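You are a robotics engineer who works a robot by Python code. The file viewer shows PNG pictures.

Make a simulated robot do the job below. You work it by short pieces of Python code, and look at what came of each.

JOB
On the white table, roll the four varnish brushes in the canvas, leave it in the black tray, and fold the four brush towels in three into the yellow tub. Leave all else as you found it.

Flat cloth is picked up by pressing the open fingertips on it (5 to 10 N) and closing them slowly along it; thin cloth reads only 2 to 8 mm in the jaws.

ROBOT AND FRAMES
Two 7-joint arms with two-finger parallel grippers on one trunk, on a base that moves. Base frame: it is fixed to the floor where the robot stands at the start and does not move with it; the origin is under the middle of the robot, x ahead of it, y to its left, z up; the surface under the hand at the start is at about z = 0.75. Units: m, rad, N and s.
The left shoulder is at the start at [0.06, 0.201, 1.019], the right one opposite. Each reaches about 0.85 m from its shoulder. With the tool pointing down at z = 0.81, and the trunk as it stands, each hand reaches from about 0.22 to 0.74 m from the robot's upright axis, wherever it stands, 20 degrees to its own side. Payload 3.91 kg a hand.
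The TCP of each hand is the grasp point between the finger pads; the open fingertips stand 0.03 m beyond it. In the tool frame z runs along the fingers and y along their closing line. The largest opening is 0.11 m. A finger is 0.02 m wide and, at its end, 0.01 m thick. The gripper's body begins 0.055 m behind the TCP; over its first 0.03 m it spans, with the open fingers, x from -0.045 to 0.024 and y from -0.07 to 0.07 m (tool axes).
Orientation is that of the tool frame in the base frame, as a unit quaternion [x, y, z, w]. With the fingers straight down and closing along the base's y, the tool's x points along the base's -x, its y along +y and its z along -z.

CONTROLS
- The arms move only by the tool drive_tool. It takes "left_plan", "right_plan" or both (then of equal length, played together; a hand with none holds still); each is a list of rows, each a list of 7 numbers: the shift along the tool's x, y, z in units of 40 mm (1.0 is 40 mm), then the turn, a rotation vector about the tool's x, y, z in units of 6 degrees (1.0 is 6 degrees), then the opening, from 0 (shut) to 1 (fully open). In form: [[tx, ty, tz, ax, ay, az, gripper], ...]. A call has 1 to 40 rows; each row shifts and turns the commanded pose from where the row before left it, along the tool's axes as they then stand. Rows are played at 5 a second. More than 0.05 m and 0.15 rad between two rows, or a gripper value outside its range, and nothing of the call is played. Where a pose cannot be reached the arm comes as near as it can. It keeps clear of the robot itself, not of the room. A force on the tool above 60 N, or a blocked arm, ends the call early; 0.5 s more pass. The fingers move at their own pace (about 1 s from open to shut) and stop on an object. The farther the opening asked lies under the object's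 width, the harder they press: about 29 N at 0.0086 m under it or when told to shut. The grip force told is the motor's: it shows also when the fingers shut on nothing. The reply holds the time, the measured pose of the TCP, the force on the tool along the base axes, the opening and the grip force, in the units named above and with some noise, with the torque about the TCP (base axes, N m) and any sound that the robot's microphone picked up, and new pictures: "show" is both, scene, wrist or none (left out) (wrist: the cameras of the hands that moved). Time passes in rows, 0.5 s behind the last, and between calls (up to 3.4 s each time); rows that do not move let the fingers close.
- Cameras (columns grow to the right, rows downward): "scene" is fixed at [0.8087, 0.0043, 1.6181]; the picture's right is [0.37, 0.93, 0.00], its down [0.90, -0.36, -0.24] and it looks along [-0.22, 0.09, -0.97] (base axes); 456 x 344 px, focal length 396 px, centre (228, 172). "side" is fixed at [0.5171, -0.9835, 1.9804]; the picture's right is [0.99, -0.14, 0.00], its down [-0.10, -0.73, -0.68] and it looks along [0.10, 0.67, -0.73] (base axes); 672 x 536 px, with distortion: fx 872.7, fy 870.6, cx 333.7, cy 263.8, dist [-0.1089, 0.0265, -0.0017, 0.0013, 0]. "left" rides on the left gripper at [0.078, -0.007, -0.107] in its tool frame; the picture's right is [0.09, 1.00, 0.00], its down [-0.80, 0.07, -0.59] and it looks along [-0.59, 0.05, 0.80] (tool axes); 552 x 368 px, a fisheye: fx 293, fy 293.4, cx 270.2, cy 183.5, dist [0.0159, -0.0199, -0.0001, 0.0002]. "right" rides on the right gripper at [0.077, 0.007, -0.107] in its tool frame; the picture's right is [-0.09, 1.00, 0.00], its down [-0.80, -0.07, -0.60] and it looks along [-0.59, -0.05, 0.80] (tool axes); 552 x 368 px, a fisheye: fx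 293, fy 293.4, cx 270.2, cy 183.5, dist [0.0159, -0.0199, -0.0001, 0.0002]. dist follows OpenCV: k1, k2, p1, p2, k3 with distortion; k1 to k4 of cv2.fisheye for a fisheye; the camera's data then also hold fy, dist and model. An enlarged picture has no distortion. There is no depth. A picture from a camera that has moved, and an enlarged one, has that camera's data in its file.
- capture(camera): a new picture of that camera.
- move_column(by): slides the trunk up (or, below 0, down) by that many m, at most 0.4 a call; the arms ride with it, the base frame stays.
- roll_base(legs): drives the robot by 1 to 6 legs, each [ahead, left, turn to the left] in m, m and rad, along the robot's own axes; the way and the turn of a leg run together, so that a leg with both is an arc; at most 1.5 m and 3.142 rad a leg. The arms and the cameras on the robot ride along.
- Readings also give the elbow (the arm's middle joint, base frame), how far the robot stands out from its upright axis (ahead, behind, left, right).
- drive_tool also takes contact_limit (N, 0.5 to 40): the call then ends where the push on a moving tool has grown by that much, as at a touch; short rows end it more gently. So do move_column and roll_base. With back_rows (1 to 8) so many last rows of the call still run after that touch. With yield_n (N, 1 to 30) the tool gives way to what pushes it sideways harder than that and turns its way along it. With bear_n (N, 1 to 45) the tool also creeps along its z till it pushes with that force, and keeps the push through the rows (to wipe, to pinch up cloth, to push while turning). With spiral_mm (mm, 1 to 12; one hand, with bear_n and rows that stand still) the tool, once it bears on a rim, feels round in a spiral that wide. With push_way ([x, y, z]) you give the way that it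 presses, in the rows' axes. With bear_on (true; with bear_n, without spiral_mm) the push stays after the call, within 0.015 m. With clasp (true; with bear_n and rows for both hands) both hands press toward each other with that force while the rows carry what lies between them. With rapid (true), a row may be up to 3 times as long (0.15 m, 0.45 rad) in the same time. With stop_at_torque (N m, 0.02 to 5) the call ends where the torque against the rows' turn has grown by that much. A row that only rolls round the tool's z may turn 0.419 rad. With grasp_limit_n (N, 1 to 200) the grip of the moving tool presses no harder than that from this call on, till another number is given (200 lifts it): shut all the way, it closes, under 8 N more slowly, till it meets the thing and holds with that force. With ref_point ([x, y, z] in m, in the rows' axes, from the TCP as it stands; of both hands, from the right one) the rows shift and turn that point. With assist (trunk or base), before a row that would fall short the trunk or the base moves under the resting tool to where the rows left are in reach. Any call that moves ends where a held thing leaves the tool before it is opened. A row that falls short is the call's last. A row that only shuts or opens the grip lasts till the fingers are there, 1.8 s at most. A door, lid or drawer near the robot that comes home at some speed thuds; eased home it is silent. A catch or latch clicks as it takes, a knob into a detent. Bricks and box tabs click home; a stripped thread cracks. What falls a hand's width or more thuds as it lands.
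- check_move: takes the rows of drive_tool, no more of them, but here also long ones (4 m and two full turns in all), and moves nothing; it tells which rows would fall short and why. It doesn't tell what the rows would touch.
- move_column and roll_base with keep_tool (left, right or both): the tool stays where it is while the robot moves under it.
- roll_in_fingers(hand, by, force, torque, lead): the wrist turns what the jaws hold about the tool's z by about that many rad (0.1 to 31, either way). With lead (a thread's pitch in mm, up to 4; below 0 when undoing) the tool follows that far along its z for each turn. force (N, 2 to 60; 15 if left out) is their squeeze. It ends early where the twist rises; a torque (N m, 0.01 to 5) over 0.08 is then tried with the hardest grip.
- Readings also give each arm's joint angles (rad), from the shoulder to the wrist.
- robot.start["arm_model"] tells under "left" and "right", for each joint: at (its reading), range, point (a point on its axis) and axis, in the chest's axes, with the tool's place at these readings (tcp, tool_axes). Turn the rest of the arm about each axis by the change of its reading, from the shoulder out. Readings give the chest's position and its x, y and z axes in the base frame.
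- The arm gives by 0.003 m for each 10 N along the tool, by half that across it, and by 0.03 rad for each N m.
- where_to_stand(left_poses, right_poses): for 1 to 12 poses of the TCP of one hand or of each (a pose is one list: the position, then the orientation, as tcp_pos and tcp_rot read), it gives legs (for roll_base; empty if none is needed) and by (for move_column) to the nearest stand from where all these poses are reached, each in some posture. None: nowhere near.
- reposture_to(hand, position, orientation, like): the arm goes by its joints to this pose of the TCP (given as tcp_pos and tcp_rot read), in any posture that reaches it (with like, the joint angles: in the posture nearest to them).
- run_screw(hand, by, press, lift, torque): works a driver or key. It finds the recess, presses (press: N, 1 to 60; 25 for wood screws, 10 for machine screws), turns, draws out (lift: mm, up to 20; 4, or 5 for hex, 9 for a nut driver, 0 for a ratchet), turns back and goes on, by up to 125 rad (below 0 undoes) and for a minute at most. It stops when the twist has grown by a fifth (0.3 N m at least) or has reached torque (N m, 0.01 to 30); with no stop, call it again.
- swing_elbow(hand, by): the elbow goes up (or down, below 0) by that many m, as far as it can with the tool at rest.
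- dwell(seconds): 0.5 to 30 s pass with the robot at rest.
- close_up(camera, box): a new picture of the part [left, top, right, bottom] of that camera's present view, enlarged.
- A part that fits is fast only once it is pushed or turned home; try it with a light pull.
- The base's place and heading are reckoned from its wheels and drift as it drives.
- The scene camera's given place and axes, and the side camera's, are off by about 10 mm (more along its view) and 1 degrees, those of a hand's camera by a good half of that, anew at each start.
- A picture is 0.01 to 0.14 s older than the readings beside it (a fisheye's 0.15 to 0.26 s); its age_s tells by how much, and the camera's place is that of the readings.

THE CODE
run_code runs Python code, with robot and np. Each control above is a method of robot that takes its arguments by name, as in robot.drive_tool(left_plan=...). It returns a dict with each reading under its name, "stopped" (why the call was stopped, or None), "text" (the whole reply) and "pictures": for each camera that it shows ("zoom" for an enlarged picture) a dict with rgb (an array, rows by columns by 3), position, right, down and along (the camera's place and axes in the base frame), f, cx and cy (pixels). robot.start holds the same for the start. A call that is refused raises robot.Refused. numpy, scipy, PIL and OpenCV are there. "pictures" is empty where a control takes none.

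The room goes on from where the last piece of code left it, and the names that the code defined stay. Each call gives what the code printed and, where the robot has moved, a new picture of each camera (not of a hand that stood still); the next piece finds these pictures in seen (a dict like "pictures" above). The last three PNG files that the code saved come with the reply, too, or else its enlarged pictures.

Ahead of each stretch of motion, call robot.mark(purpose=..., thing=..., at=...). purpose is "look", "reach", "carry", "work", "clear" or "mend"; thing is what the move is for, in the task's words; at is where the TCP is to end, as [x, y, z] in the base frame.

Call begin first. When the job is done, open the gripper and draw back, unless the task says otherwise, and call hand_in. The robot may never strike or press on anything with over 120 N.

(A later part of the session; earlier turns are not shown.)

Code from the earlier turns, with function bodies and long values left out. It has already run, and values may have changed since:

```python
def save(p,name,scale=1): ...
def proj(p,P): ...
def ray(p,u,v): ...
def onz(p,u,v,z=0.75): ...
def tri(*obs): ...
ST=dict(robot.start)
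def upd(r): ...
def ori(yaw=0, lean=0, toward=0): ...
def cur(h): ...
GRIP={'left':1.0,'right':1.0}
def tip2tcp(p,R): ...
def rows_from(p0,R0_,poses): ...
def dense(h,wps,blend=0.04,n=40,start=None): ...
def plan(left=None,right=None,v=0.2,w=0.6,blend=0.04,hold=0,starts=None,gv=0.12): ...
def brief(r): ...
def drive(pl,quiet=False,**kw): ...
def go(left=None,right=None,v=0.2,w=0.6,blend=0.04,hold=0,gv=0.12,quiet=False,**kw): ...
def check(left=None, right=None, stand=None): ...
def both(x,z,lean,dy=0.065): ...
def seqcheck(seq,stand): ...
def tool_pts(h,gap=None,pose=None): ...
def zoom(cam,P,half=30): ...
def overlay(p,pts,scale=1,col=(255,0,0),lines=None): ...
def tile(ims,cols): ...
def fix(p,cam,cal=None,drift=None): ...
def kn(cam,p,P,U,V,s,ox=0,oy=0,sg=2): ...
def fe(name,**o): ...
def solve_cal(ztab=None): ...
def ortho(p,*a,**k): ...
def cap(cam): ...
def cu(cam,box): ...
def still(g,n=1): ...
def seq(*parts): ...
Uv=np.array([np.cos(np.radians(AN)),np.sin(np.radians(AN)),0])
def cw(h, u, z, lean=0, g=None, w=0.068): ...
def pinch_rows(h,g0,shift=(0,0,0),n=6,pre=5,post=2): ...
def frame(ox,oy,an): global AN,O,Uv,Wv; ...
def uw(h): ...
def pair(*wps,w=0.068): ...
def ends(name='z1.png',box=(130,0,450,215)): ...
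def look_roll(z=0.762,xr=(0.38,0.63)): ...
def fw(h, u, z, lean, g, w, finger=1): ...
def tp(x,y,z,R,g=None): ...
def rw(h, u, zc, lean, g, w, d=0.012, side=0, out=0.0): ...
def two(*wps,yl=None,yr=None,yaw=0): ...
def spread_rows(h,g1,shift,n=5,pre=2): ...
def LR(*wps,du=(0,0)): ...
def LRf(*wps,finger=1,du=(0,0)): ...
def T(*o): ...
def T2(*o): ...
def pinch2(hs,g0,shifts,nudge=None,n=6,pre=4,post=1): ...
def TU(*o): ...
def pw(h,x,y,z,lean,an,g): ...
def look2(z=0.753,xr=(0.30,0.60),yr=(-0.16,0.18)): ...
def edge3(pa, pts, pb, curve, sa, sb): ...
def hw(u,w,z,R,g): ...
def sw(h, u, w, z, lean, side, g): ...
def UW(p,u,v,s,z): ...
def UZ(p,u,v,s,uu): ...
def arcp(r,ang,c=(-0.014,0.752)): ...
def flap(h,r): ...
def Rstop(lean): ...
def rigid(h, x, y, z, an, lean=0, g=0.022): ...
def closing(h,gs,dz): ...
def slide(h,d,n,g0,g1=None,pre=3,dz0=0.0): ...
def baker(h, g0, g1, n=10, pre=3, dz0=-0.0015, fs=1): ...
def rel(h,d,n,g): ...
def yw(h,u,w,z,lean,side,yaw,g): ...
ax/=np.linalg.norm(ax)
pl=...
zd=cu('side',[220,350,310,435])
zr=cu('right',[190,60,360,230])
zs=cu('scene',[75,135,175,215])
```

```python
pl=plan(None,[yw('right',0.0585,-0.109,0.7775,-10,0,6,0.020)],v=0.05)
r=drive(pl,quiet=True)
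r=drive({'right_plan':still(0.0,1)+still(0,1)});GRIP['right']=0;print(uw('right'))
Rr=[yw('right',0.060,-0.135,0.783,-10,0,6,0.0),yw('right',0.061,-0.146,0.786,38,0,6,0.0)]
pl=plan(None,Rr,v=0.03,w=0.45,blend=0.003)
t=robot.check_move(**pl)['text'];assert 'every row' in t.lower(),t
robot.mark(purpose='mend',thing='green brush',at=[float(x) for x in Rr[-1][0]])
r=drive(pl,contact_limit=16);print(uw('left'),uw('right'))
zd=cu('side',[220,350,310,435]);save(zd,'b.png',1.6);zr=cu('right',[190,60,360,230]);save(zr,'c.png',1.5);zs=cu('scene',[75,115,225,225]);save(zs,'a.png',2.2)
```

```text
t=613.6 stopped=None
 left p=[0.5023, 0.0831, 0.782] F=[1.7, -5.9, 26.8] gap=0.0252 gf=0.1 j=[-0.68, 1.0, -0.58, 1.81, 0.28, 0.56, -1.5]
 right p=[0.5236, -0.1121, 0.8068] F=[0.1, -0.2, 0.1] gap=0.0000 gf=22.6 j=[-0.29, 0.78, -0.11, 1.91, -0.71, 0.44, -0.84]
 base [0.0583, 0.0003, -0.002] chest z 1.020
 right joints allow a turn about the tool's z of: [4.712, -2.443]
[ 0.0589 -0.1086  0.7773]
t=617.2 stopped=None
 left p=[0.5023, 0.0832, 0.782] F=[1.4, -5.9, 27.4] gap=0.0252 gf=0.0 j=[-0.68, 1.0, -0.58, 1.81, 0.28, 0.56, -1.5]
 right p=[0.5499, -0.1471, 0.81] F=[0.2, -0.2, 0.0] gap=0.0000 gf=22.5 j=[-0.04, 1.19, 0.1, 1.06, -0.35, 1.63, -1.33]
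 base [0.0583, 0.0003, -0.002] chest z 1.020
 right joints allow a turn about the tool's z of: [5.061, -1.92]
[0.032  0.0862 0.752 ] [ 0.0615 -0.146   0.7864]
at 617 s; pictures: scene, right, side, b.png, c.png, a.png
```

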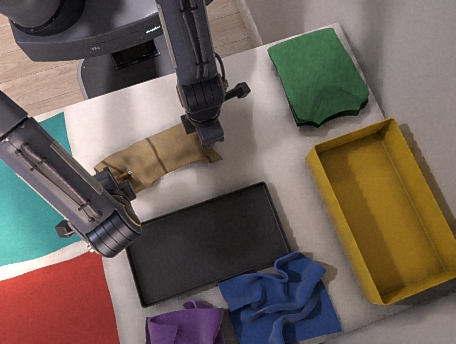

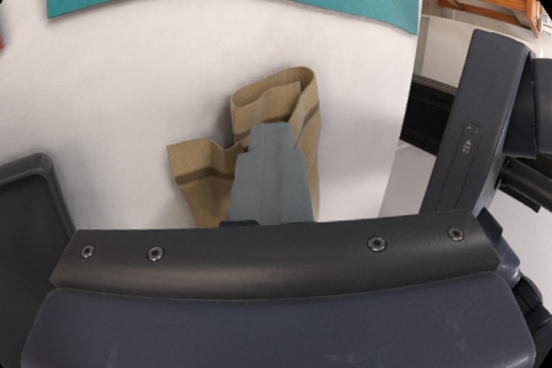

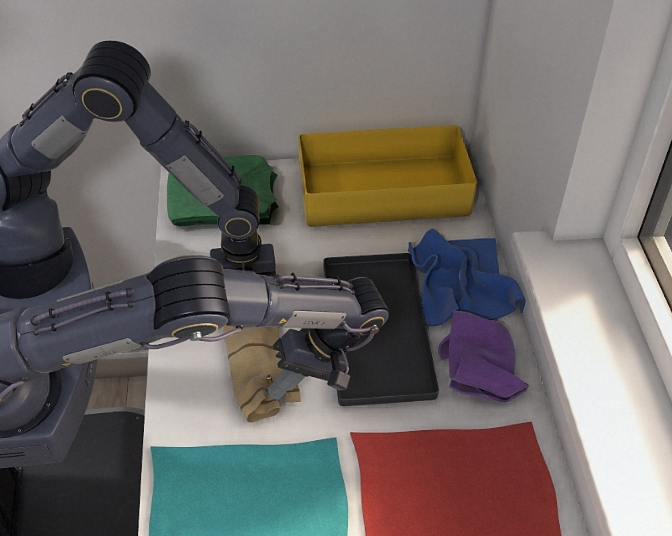

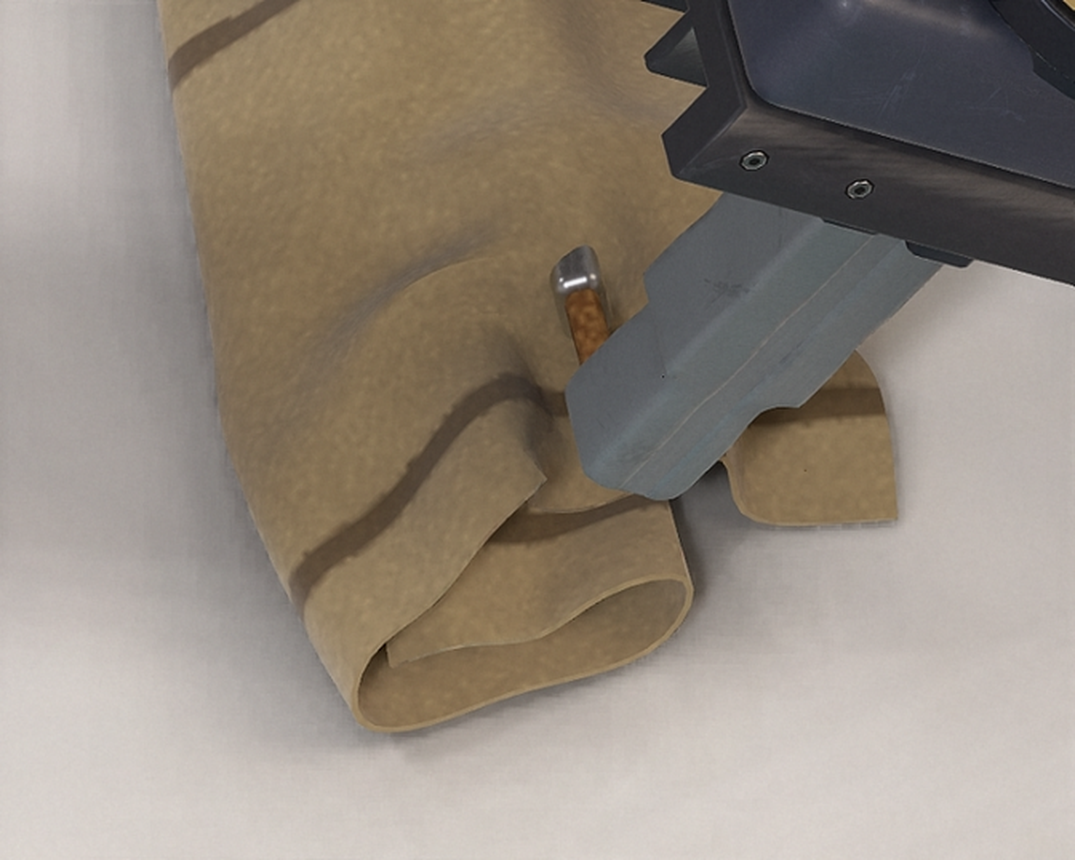

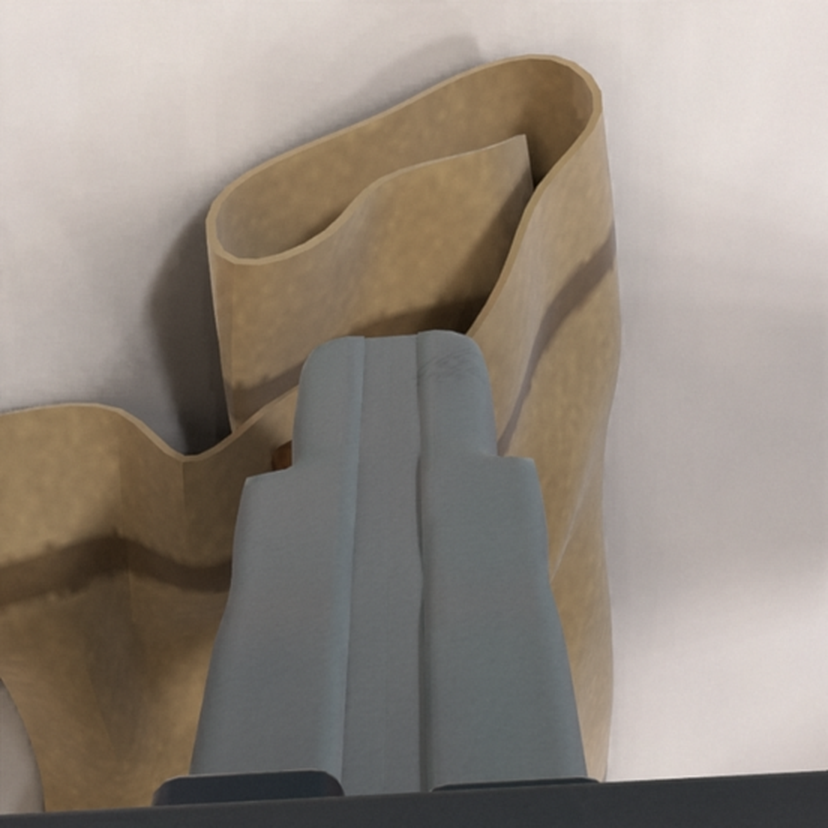

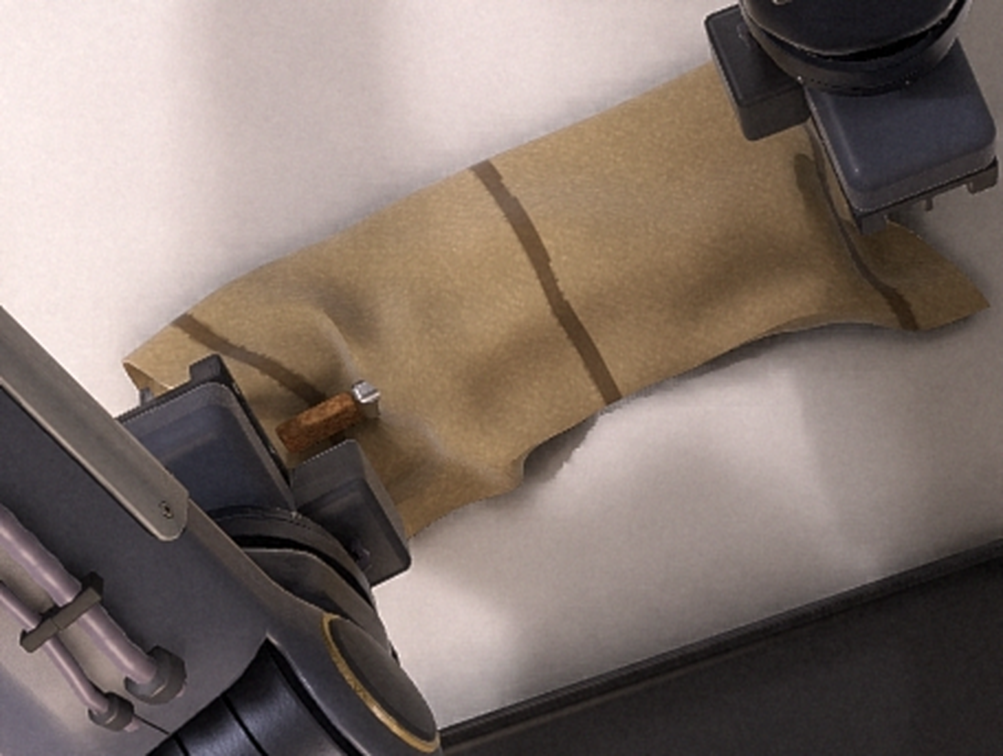

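```python
print('ferrule top corner',TU((zd,577,282,1.6),(zs,357,388,2.2)))
print(UW(zs,280,432,2.2,0.777),UW(zs,292,452,2.2,0.764))
print('outer edge',TU((zd,545,480,1.6),(zr,470,330,1.5)))
print('inner corner',TU((zd,392,665,1.6),(zr,525,135,1.5)),'far fold',TU((zd,690,592,1.6),(zr,210,228,1.5)),'near fold',TU((zd,357,695,1.6),(zr,598,85,1.5)))
```

```text
ferrule top corner (array([ 0.0569, -0.1032,  0.7743]), [3.5, 1.3])
[ 0.0617 -0.1304  0.777 ] [ 0.0654 -0.131   0.764 ]
outer edge (array([ 0.0494, -0.1509,  0.7829]), [5.7, 8.3])
inner corner (array([ 0.0213, -0.1665,  0.7599]), [0.7, 1.0]) far fold (array([ 0.0719, -0.1624,  0.7626]), [6.7, 10.6]) near fold (array([ 0.015 , -0.1741,  0.7658]), [3.7, 5.0])
at 617 s; pictures: none, as the robot has not moved
```

```python
Rr=[yw('right',0.058,-0.135,0.792,10,0,8,0.016),yw('right',0.0575,-0.115,0.785,-8,0,8,0.020),yw('right',0.0605,-0.115,0.7655,-8,0,8,0.020)]
pl=plan(None,Rr,v=0.06,w=0.7,blend=0.005)
t=robot.check_move(**pl)['text'];assert 'every row' in t.lower(),t
robot.mark(purpose='mend',thing='green brush',at=[float(x) for x in Rr[-1][0]])
r=drive(pl);print(uw('right'))
zd=cu('side',[220,350,310,435]);save(zd,'b.png',1.6);zr=cu('right',[190,60,360,230]);save(zr,'c.png',1.5)
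```

```text
t=619.3 stopped=None
 left p=[0.5021, 0.0833, 0.782] F=[1.4, -4.9, 30.5] gap=0.0252 gf=0.1 j=[-0.68, 1.0, -0.57, 1.81, 0.28, 0.56, -1.5]
 right p=[0.5256, -0.1188, 0.8005] F=[-2.9, -2.0, 14.0] gap=0.0202 gf=0.5 j=[-0.22, 0.8, -0.05, 1.87, -0.7, 0.5, -0.92]
 base [0.0583, 0.0003, -0.002] chest z 1.020
 right joints allow a turn about the tool's z of: [4.712, -2.443]
[ 0.0596 -0.1153  0.7708]
at 619 s; pictures: scene, right, side, b.png, c.png
```

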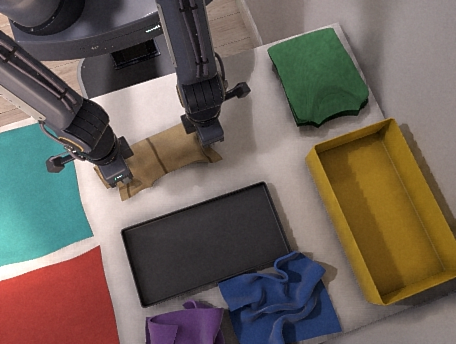

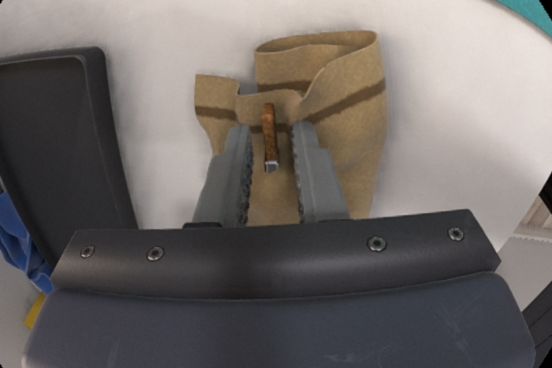

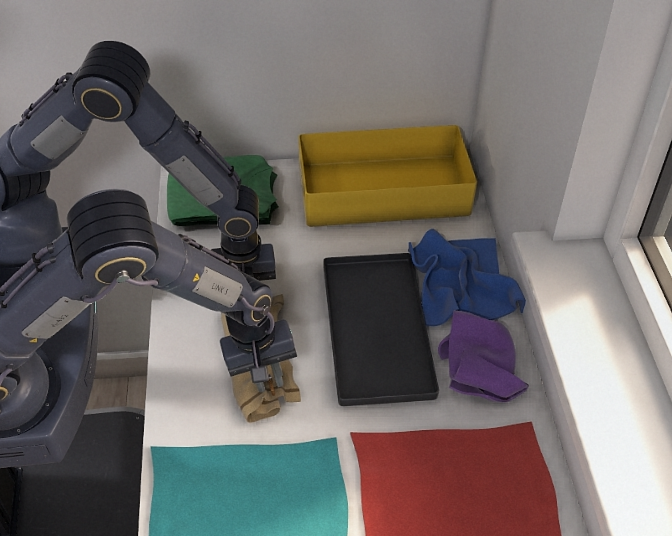

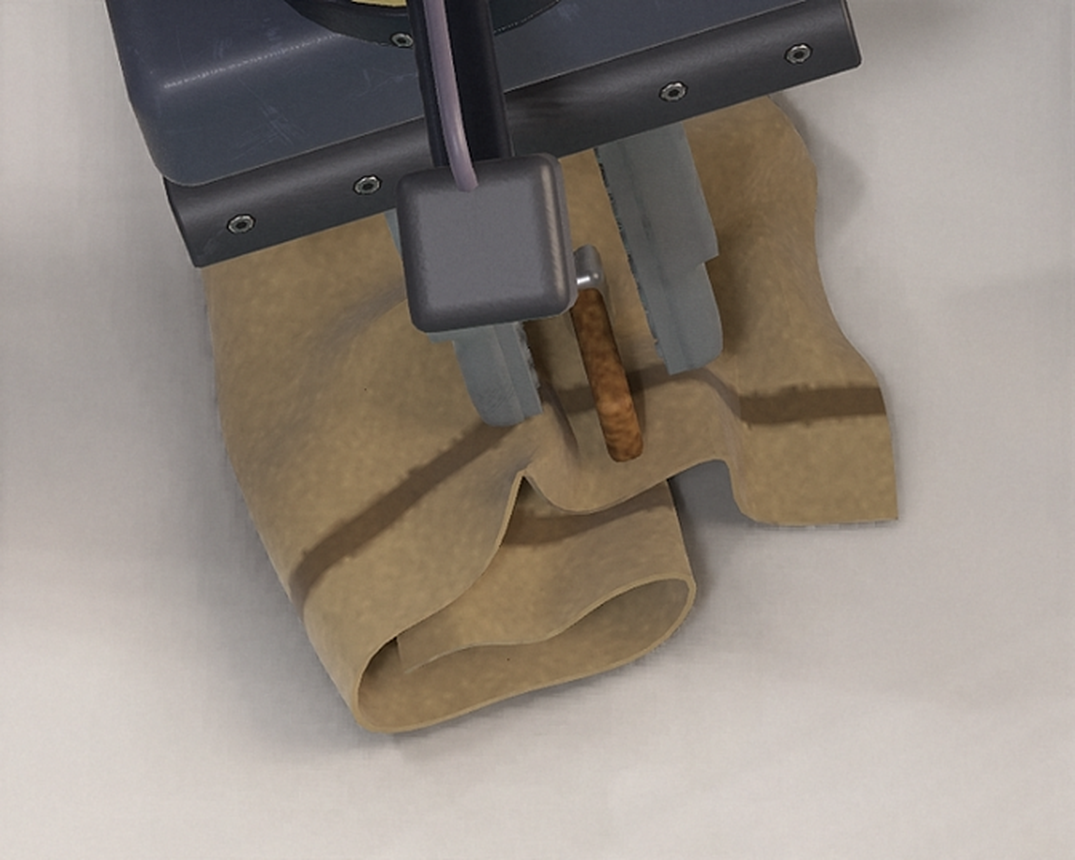

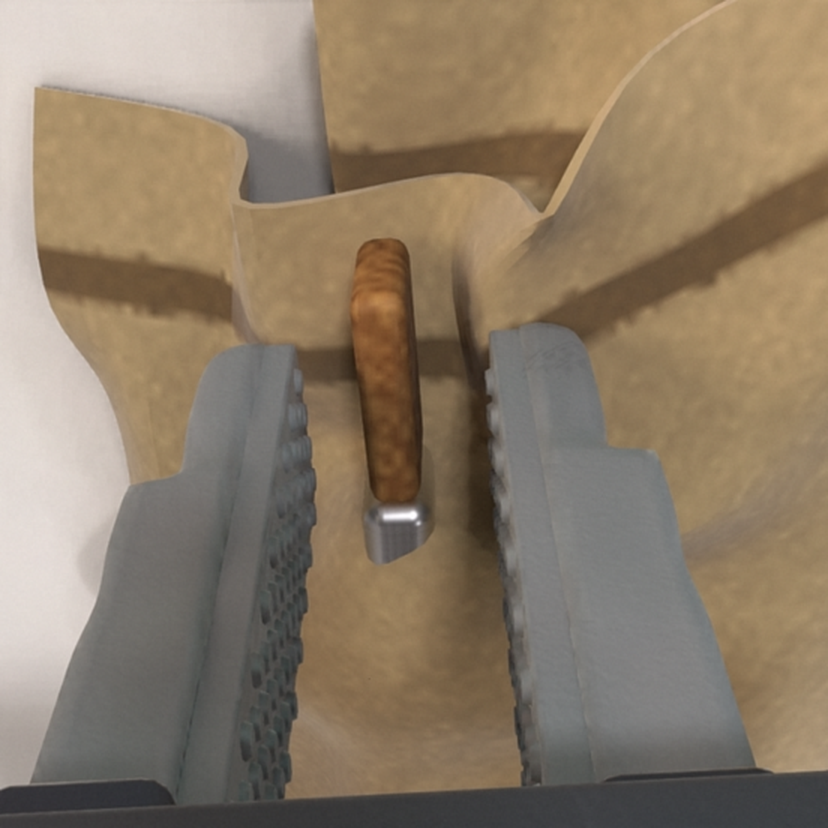

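```python
Rr=[yw('right',0.058,-0.115,0.797,-6,0,8,0.020),yw('right',0.047,-0.146,0.800,0,0,8,0.024)]
pl=plan(None,Rr,v=0.08,blend=0.008)
robot.mark(purpose='mend',thing='canvas',at=[float(x) for x in Rr[-1][0]])
r=drive(pl);print(uw('right'))
zd=cu('side',[220,350,310,435]);save(zd,'b.png',1.6);zr=cu('right',[190,60,360,230]);save(zr,'c.png',1.5)
```

```text
t=620.8 stopped=None
 left p=[0.5023, 0.0833, 0.7819] F=[0.6, -5.1, 27.2] gap=0.0252 gf=0.0 j=[-0.68, 1.0, -0.58, 1.81, 0.28, 0.56, -1.5]
 right p=[0.5172, -0.1491, 0.8247] F=[0.1, 0.0, 0.0] gap=0.0240 gf=0.1 j=[-0.1, 0.73, 0.05, 1.82, -0.6, 0.72, -1.1]
 base [0.0583, 0.0004, -0.002] chest z 1.020
 right joints allow a turn about the tool's z of: [5.236, -2.269]
[ 0.0474 -0.146   0.7947]
at 621 s; pictures: scene, right, side, b.png, c.png
```

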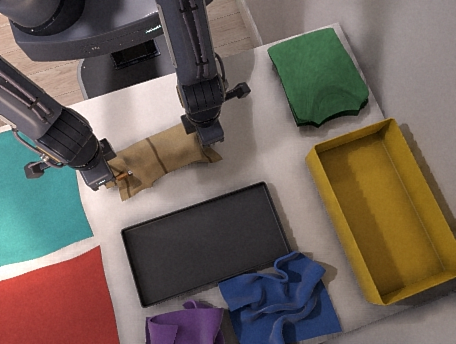

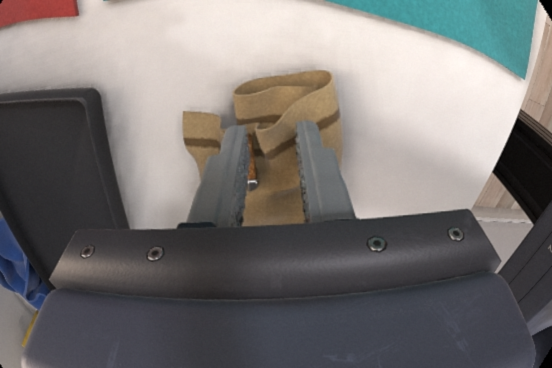

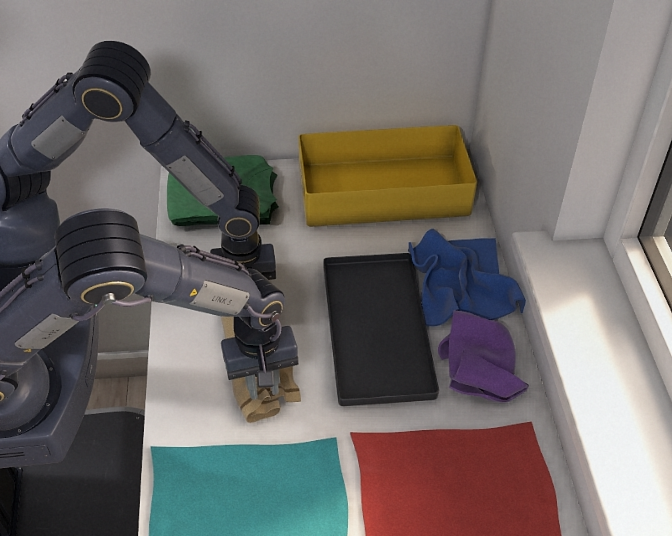

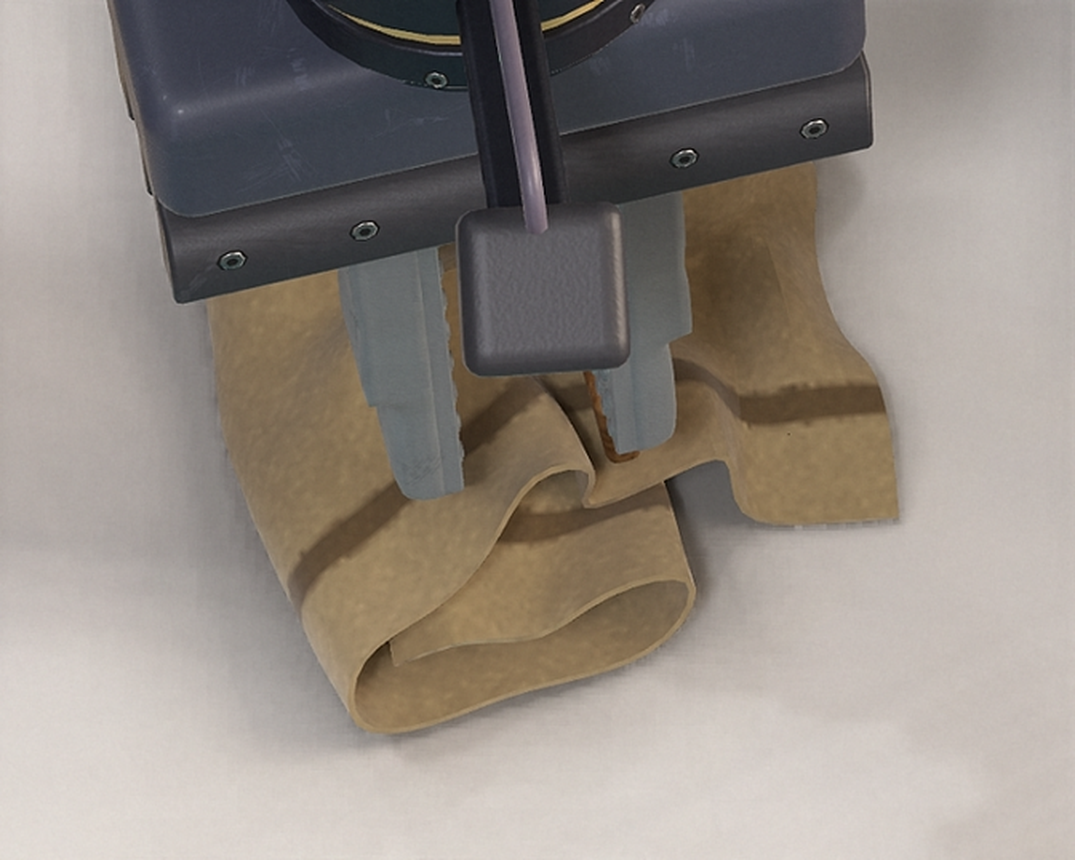

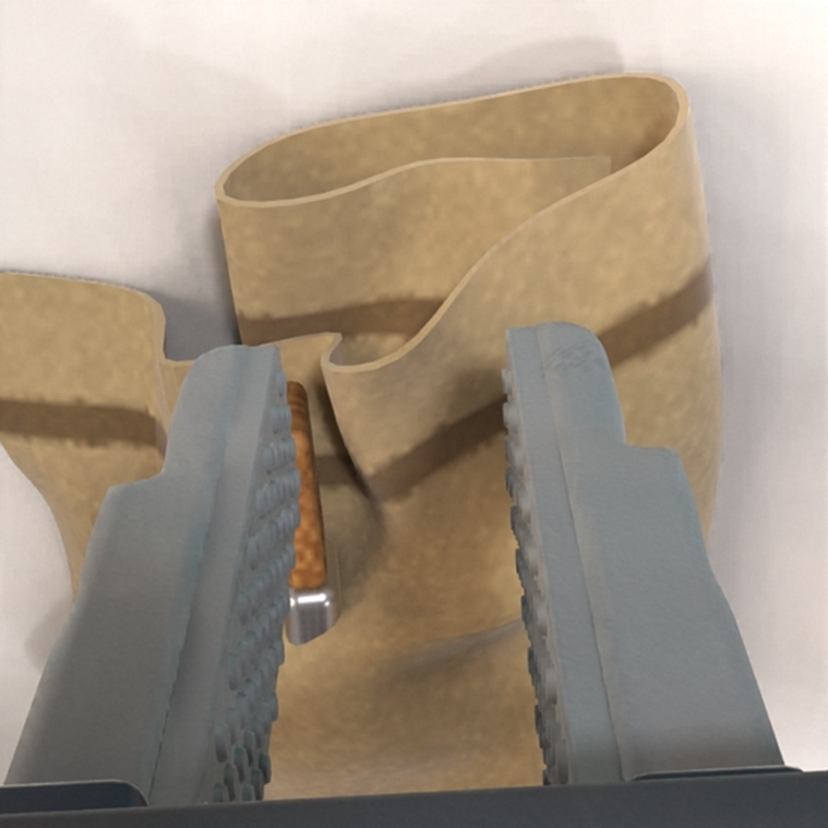

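```python
print(TU((zd,565,467,1.6),(zr,352,369,1.5)),TU((zd,586,505,1.6),(zr,338,335,1.5)),TU((zd,622,458,1.6),(zr,295,384,1.5)),TU((zd,530,378,1.6),(zr,378,500,1.5)))
```

```text
(array([ 0.0539, -0.1434,  0.778 ]), [4.7, 6.5]) (array([ 0.0565, -0.1411,  0.7631]), [3.7, 4.7]) (array([ 0.0626, -0.1356,  0.7676]), [1.4, 1.9]) (array([ 0.0495, -0.1147,  0.7632]), [4.4, 5.4])
at 621 s; pictures: none, as the robot has not moved
```

```python
for q in[(898,518),(745,520),(878,375),(822,290)]: print(UW(zd,*q,1.6,0.752))
print(UW(zr,160,305,1.5,0.752),UW(zr,2,272,1.5,0.752))
```

```text
[ 0.1074 -0.1432  0.752 ]
[ 0.0818 -0.1402  0.752 ]
[ 0.1072 -0.1138  0.752 ]
[ 0.0995 -0.0949  0.752 ]
[ 0.0836 -0.1389  0.752 ] [ 0.1058 -0.1426  0.752 ]
at 621 s; pictures: none, as the robot has not moved
```

```python
Rr=[yw('right',0.096,-0.131,0.790,0,0,0,0.028),yw('right',0.096,-0.131,0.756,0,0,0,0.028)]
pl=plan(None,Rr,v=[0.12,0.06],blend=0.008)
t=robot.check_move(**pl)['text'];assert 'every row' in t.lower(),t
robot.mark(purpose='mend',thing='canvas',at=[float(x) for x in Rr[-1][0]])
r=drive(pl,quiet=True);print(uw('right'),ST['right_contact_force'])
r=drive(pinch2(('right',),0.028,{'right':-0.014*Uv},pre=3,post=2),bear_n=7.5);GRIP['right']=0
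print(uw('right'))
zd=cu('side',[220,350,310,435]);save(zd,'b.png',1.6);zr=cu('right',[190,60,360,230]);save(zr,'c.png',1.5)
```

```text
[ 0.0958 -0.1312  0.7556] [0.0, -0.2, 0.0]
t=624.8 stopped=None
 left p=[0.5023, 0.0834, 0.7819] F=[0.7, -5.2, 28.5] gap=0.0252 gf=0.0 j=[-0.68, 1.0, -0.57, 1.81, 0.28, 0.56, -1.5]
 right p=[0.5532, -0.1342, 0.7819] F=[1.6, -0.2, 6.0] gap=0.0018 gf=28.8 j=[-0.12, 0.91, 0.01, 1.66, -0.57, 0.7, -0.99]
 base [0.0583, 0.0003, -0.002] chest z 1.020
 right joints allow a turn about the tool's z of: [4.712, -2.269]
[ 0.0832 -0.1311  0.7519]
at 625 s; pictures: scene, right, side, b.png, c.png
```

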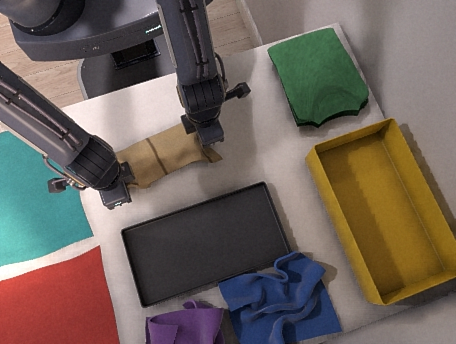

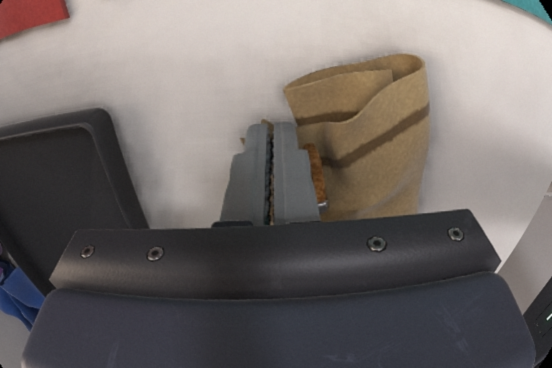

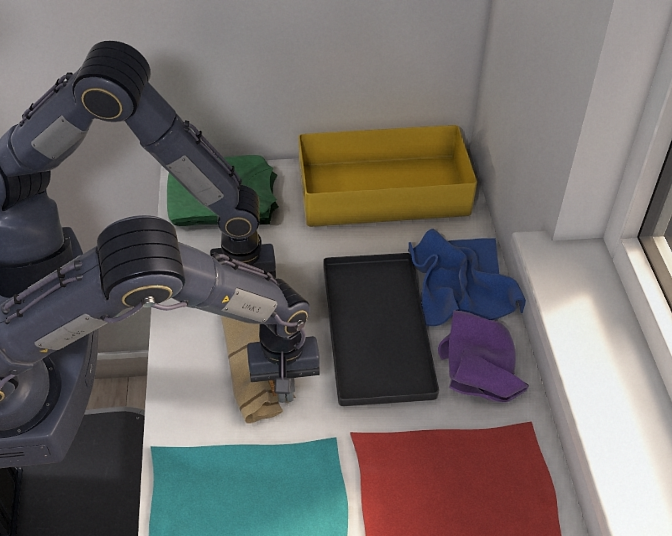

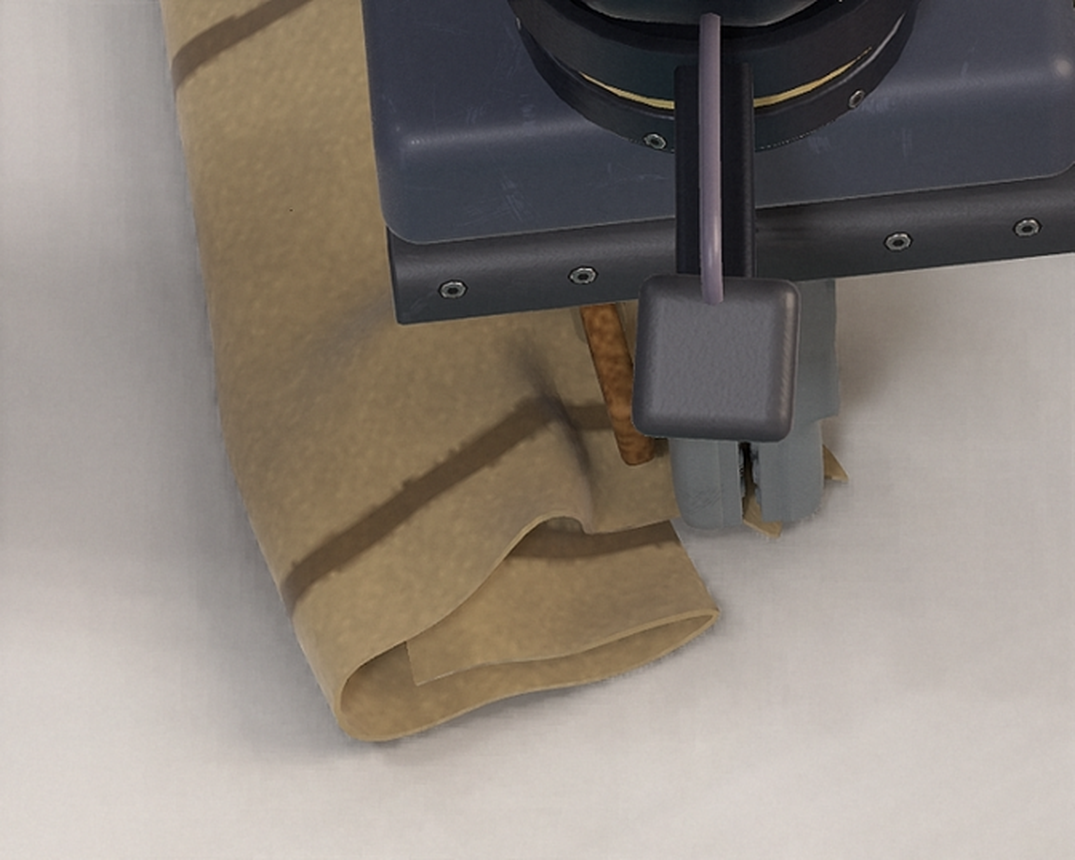

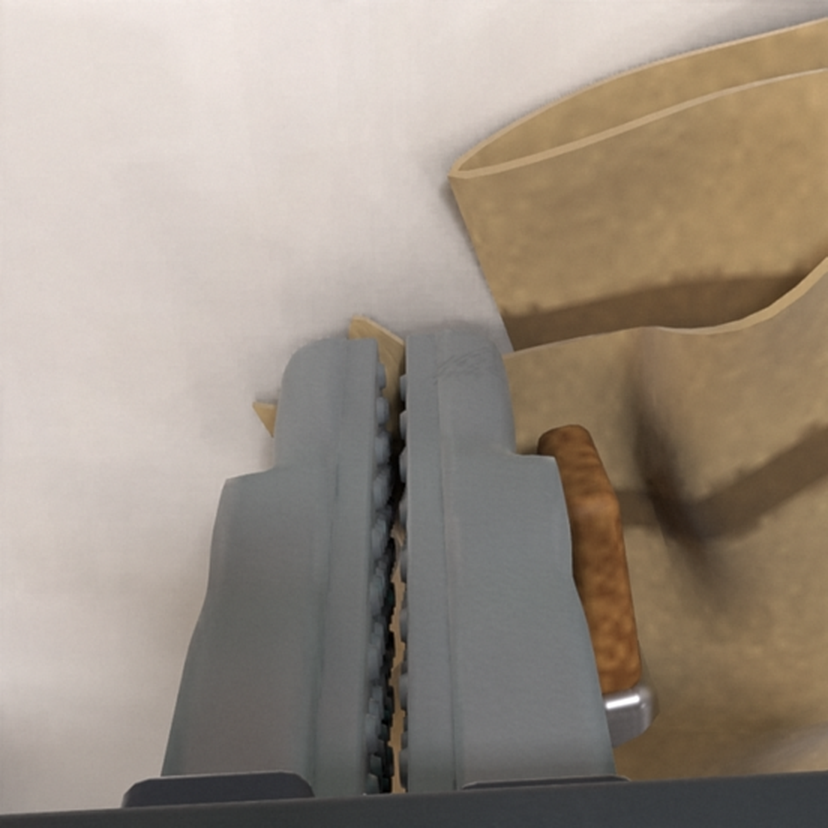

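```python
Rr=[yw('right',0.084,-0.140,0.768,0,0,0,0.0),yw('right',0.078,-0.185,0.776,0,0,0,0.0)]
pl=plan(None,Rr,v=0.03,blend=0.005)
robot.mark(purpose='mend',thing='canvas',at=[float(x) for x in Rr[-1][0]])
r=drive(pl,contact_limit=10);print(uw('right'))
zd=cu('side',[220,350,310,435]);save(zd,'b.png',1.6);zs=cu('scene',[75,115,225,225]);save(zs,'a.png',2.2)
```

```text
t=627.9 stopped=None
 left p=[0.5023, 0.0833, 0.7819] F=[0.8, -5.3, 27.5] gap=0.0252 gf=0.3 j=[-0.68, 1.0, -0.57, 1.81, 0.28, 0.56, -1.5]
 right p=[0.5473, -0.1862, 0.8039] F=[-0.7, 3.5, -0.3] gap=0.0018 gf=28.6 j=[-0.01, 0.8, 0.02, 1.71, -0.56, 0.73, -1.1]
 base [0.0583, 0.0004, -0.002] chest z 1.020
 right joints allow a turn about the tool's z of: [5.236, -2.269]
[ 0.0772 -0.1832  0.7739]
at 628 s; pictures: scene, right, side, b.png, a.png
```

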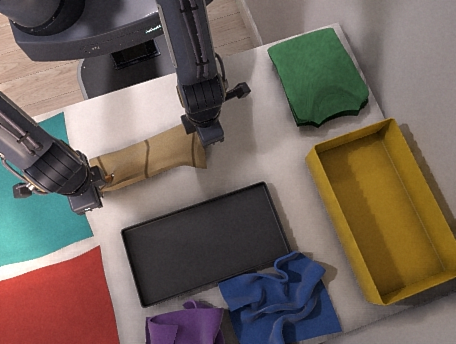

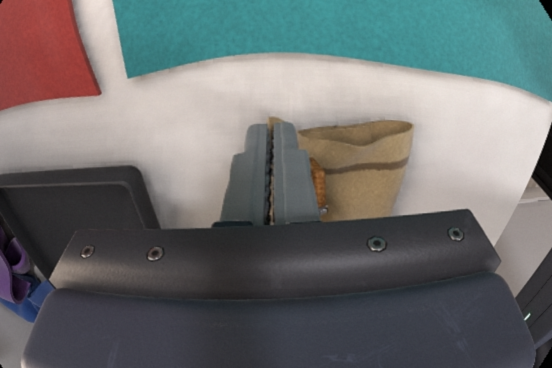

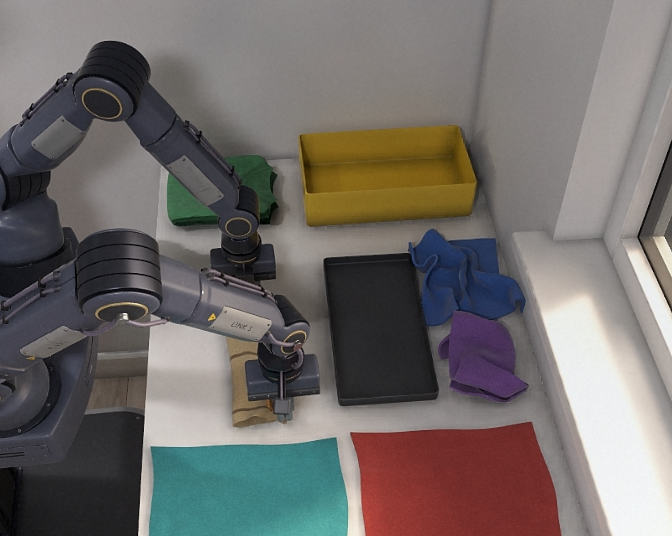

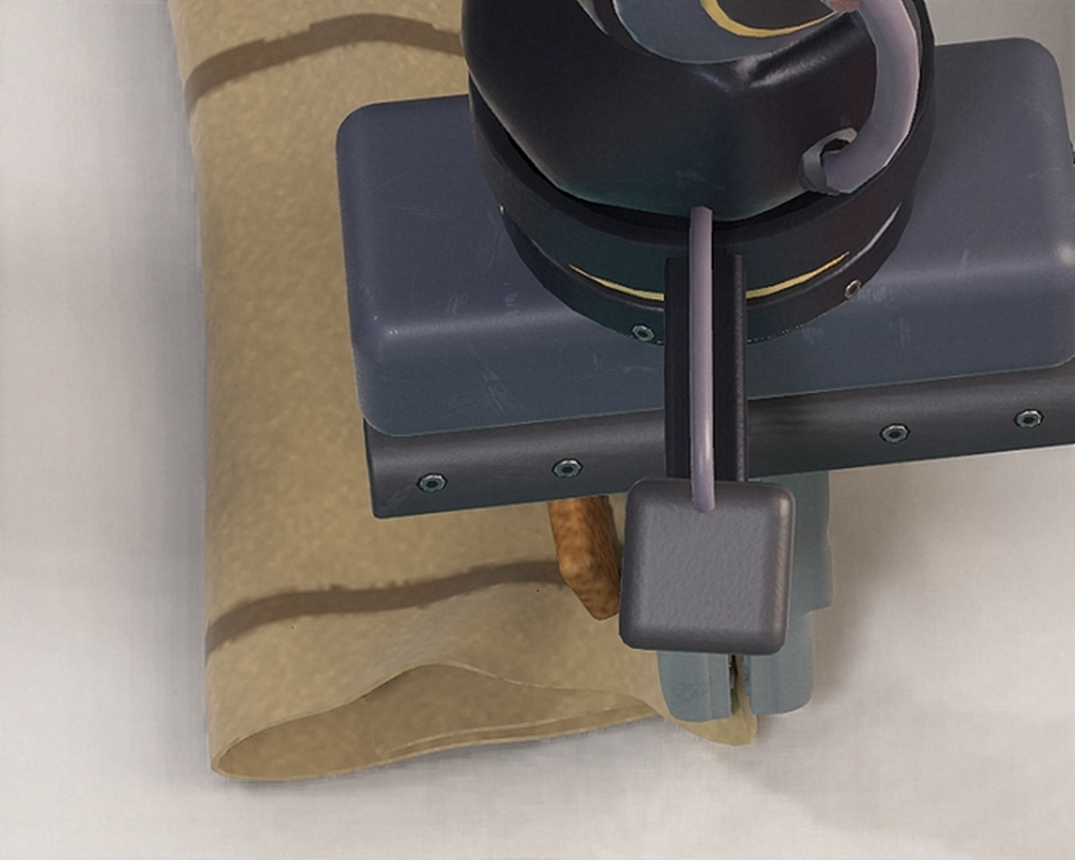

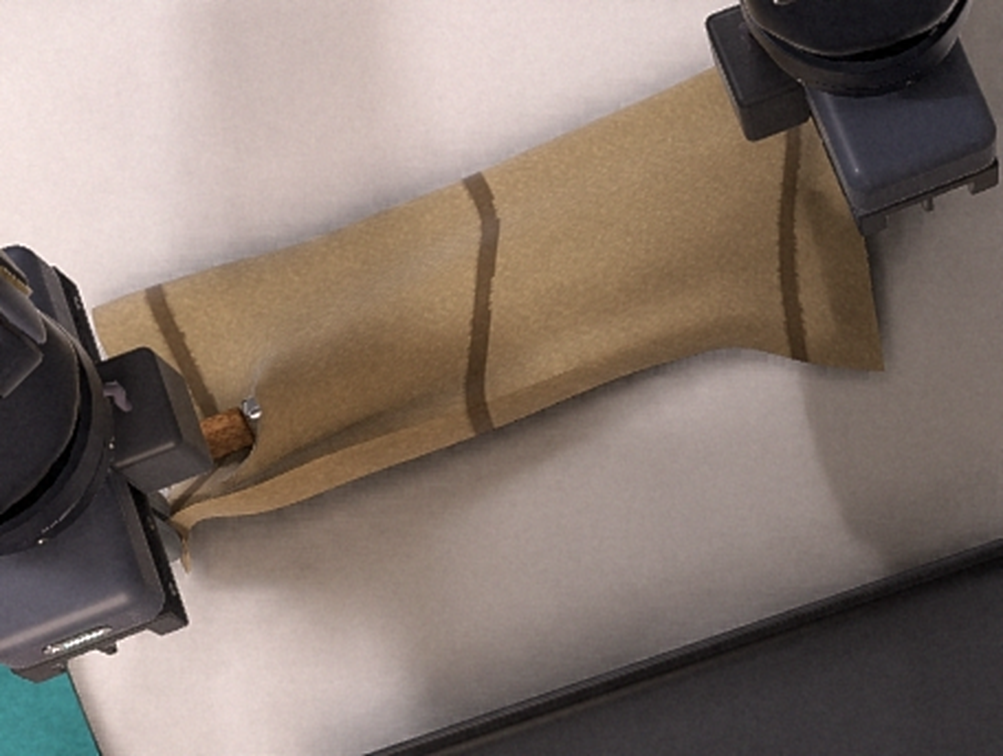

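```python
Rr=[yw('right',0.074,-0.210,0.782,0,0,0,0.0)]
pl=plan(None,Rr,v=0.02)
r=drive(pl,contact_limit=13);print(uw('right'))
zd=cu('side',[220,360,310,445]);save(zd,'b.png',1.6);zs=cu('scene',[65,115,225,230]);save(zs,'a.png',2.2)
```

```text
t=630.2 stopped=stopped in row 8 (right hand): the force on the tool changed by as much as was asked; the commanded pose now lies on the row's line, as far along as the tool got
 left p=[0.5024, 0.0821, 0.782] F=[2.3, -7.7, 26.5] gap=0.0252 gf=0.0 j=[-0.68, 1.0, -0.57, 1.81, 0.28, 0.56, -1.5]
 right p=[0.5433, -0.2024, 0.8102] F=[-2.3, 10.3, -0.6] gap=0.0018 gf=28.8 j=[0.04, 0.76, 0.04, 1.72, -0.55, 0.74, -1.16]
 base [0.0584, 0.0003, -0.002] chest z 1.020
 right joints allow a turn about the tool's z of: [5.236, -2.269] | stopped in row 8 (right hand): the force on the tool changed by as much as was asked; the commanded pose now lies on the row's line, as far along as the tool got
[ 0.0731 -0.1988  0.7802]
at 630 s; pictures: scene, right, side, b.png, a.png
```

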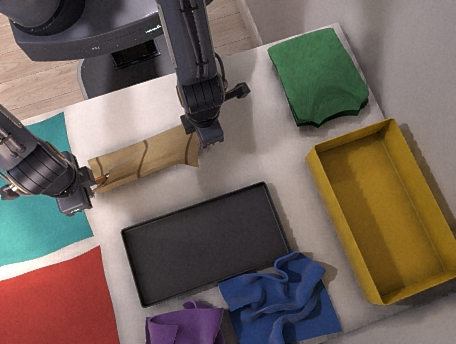

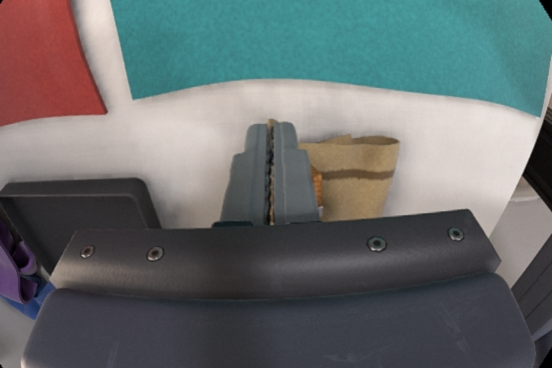

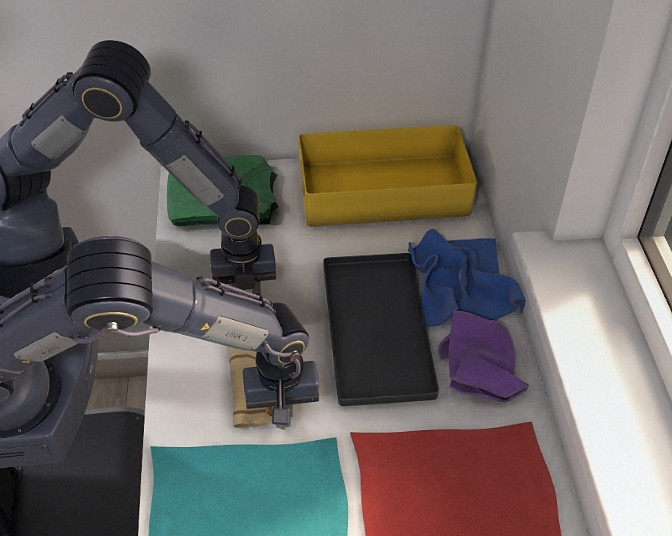

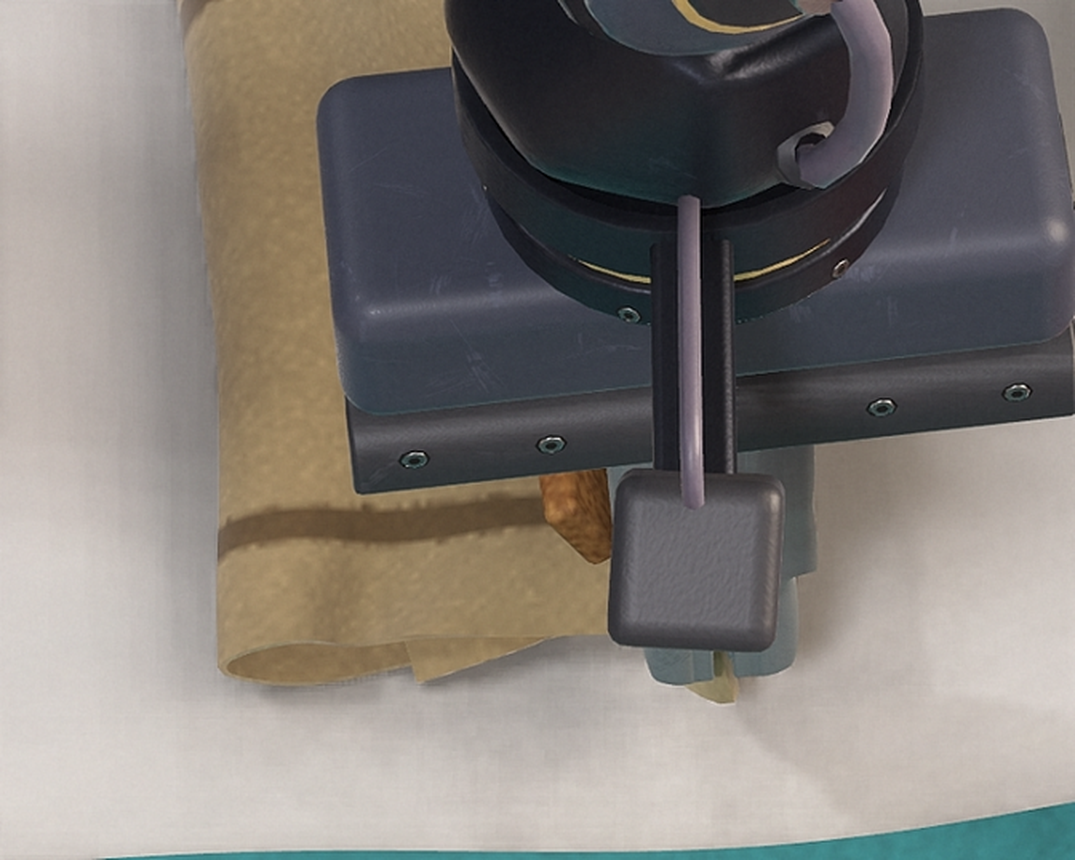

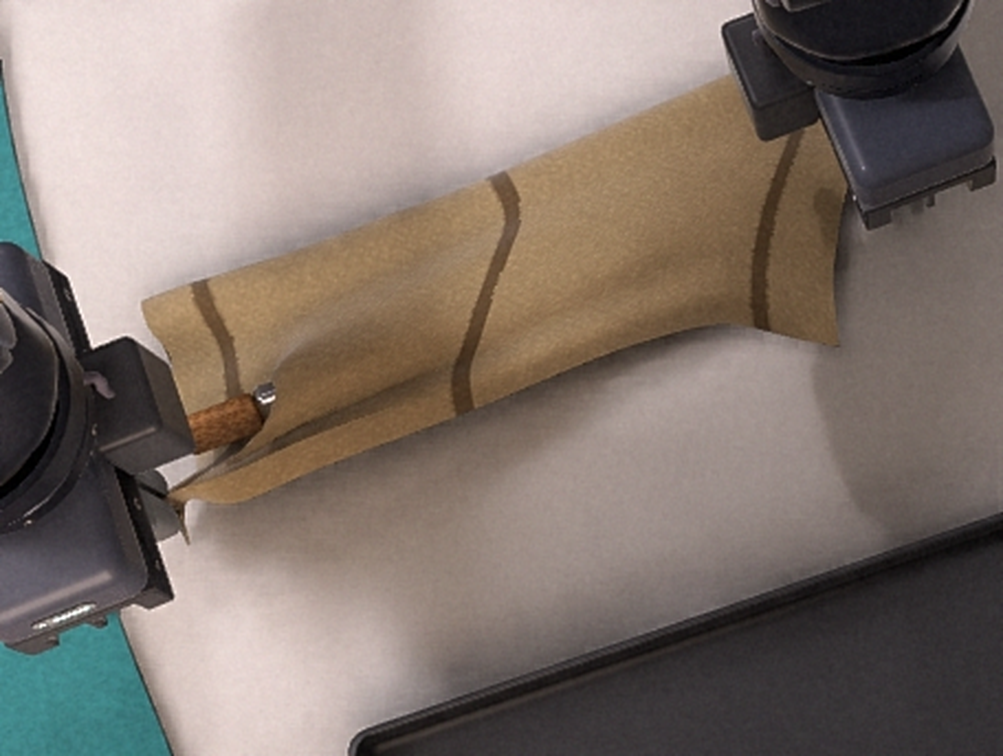

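```python
Rr=[yw('right',0.084,-0.168,0.772,0,0,0,0.0),yw('right',0.097,-0.158,0.759,0,0,0,0.0)]
robot.mark(purpose='mend',thing='canvas',at=[float(x) for x in Rr[-1][0]])
r=drive(plan(None,Rr,v=0.04,blend=0.006),quiet=True);print(uw('right'),ST['right_contact_force'])
p,R=cur('left')
L=[sw('left',0.032,0.086,0.760,0,-1,0.0254),sw('left',0.032,0.088,0.80,0,2,0.05),sw('left',0.032,0.092,0.83,0,4,0.08)]
Rr=[yw('right',0.110,-0.158,0.758,0,0,0,0.026),yw('right',0.112,-0.158,0.795,0,0,0,0.03),yw('right',0.055,-0.165,0.82,0,4,0,0.08)]
pl=plan(L,Rr,v=[0.04,0.1,0.15],blend=0.004,gv=0.06)
robot.mark(purpose='clear',thing='canvas',at=[float(x) for x in Rr[-1][0]])
r=drive(pl);print(uw('left'),uw('right'))
zd=cu('side',[190,285,330,440]);save(zd,'b.png',1.6);look2(0.762,(0.42,0.64),(-0.22,0.14))
```

```text
[ 0.0997 -0.1642  0.7568] [-0.4, 0.4, 0.6]
t=635.1 stopped=None
 left p=[0.4991, 0.0942, 0.8495] F=[-0.2, 0.4, -0.1] gap=0.0800 gf=0.1 j=[-0.73, 0.8, -0.61, 1.86, 0.22, 0.67, -1.5]
 right p=[0.5248, -0.169, 0.8495] F=[0.3, 0.0, 0.0] gap=0.0802 gf=0.1 j=[-0.0, 0.66, 0.09, 1.8, -0.49, 0.77, -1.12]
 base [0.0583, 0.0003, -0.002] chest z 1.020
 left joints allow a turn about the tool's z of: [2.443, -5.236] | right joints allow a turn about the tool's z of: [5.411, -2.269]
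[0.0293 0.0957 0.8195] [ 0.0548 -0.1639  0.8196]
at 635 s; pictures: scene, right, left, side, b.png, o1.png, z1.png
```

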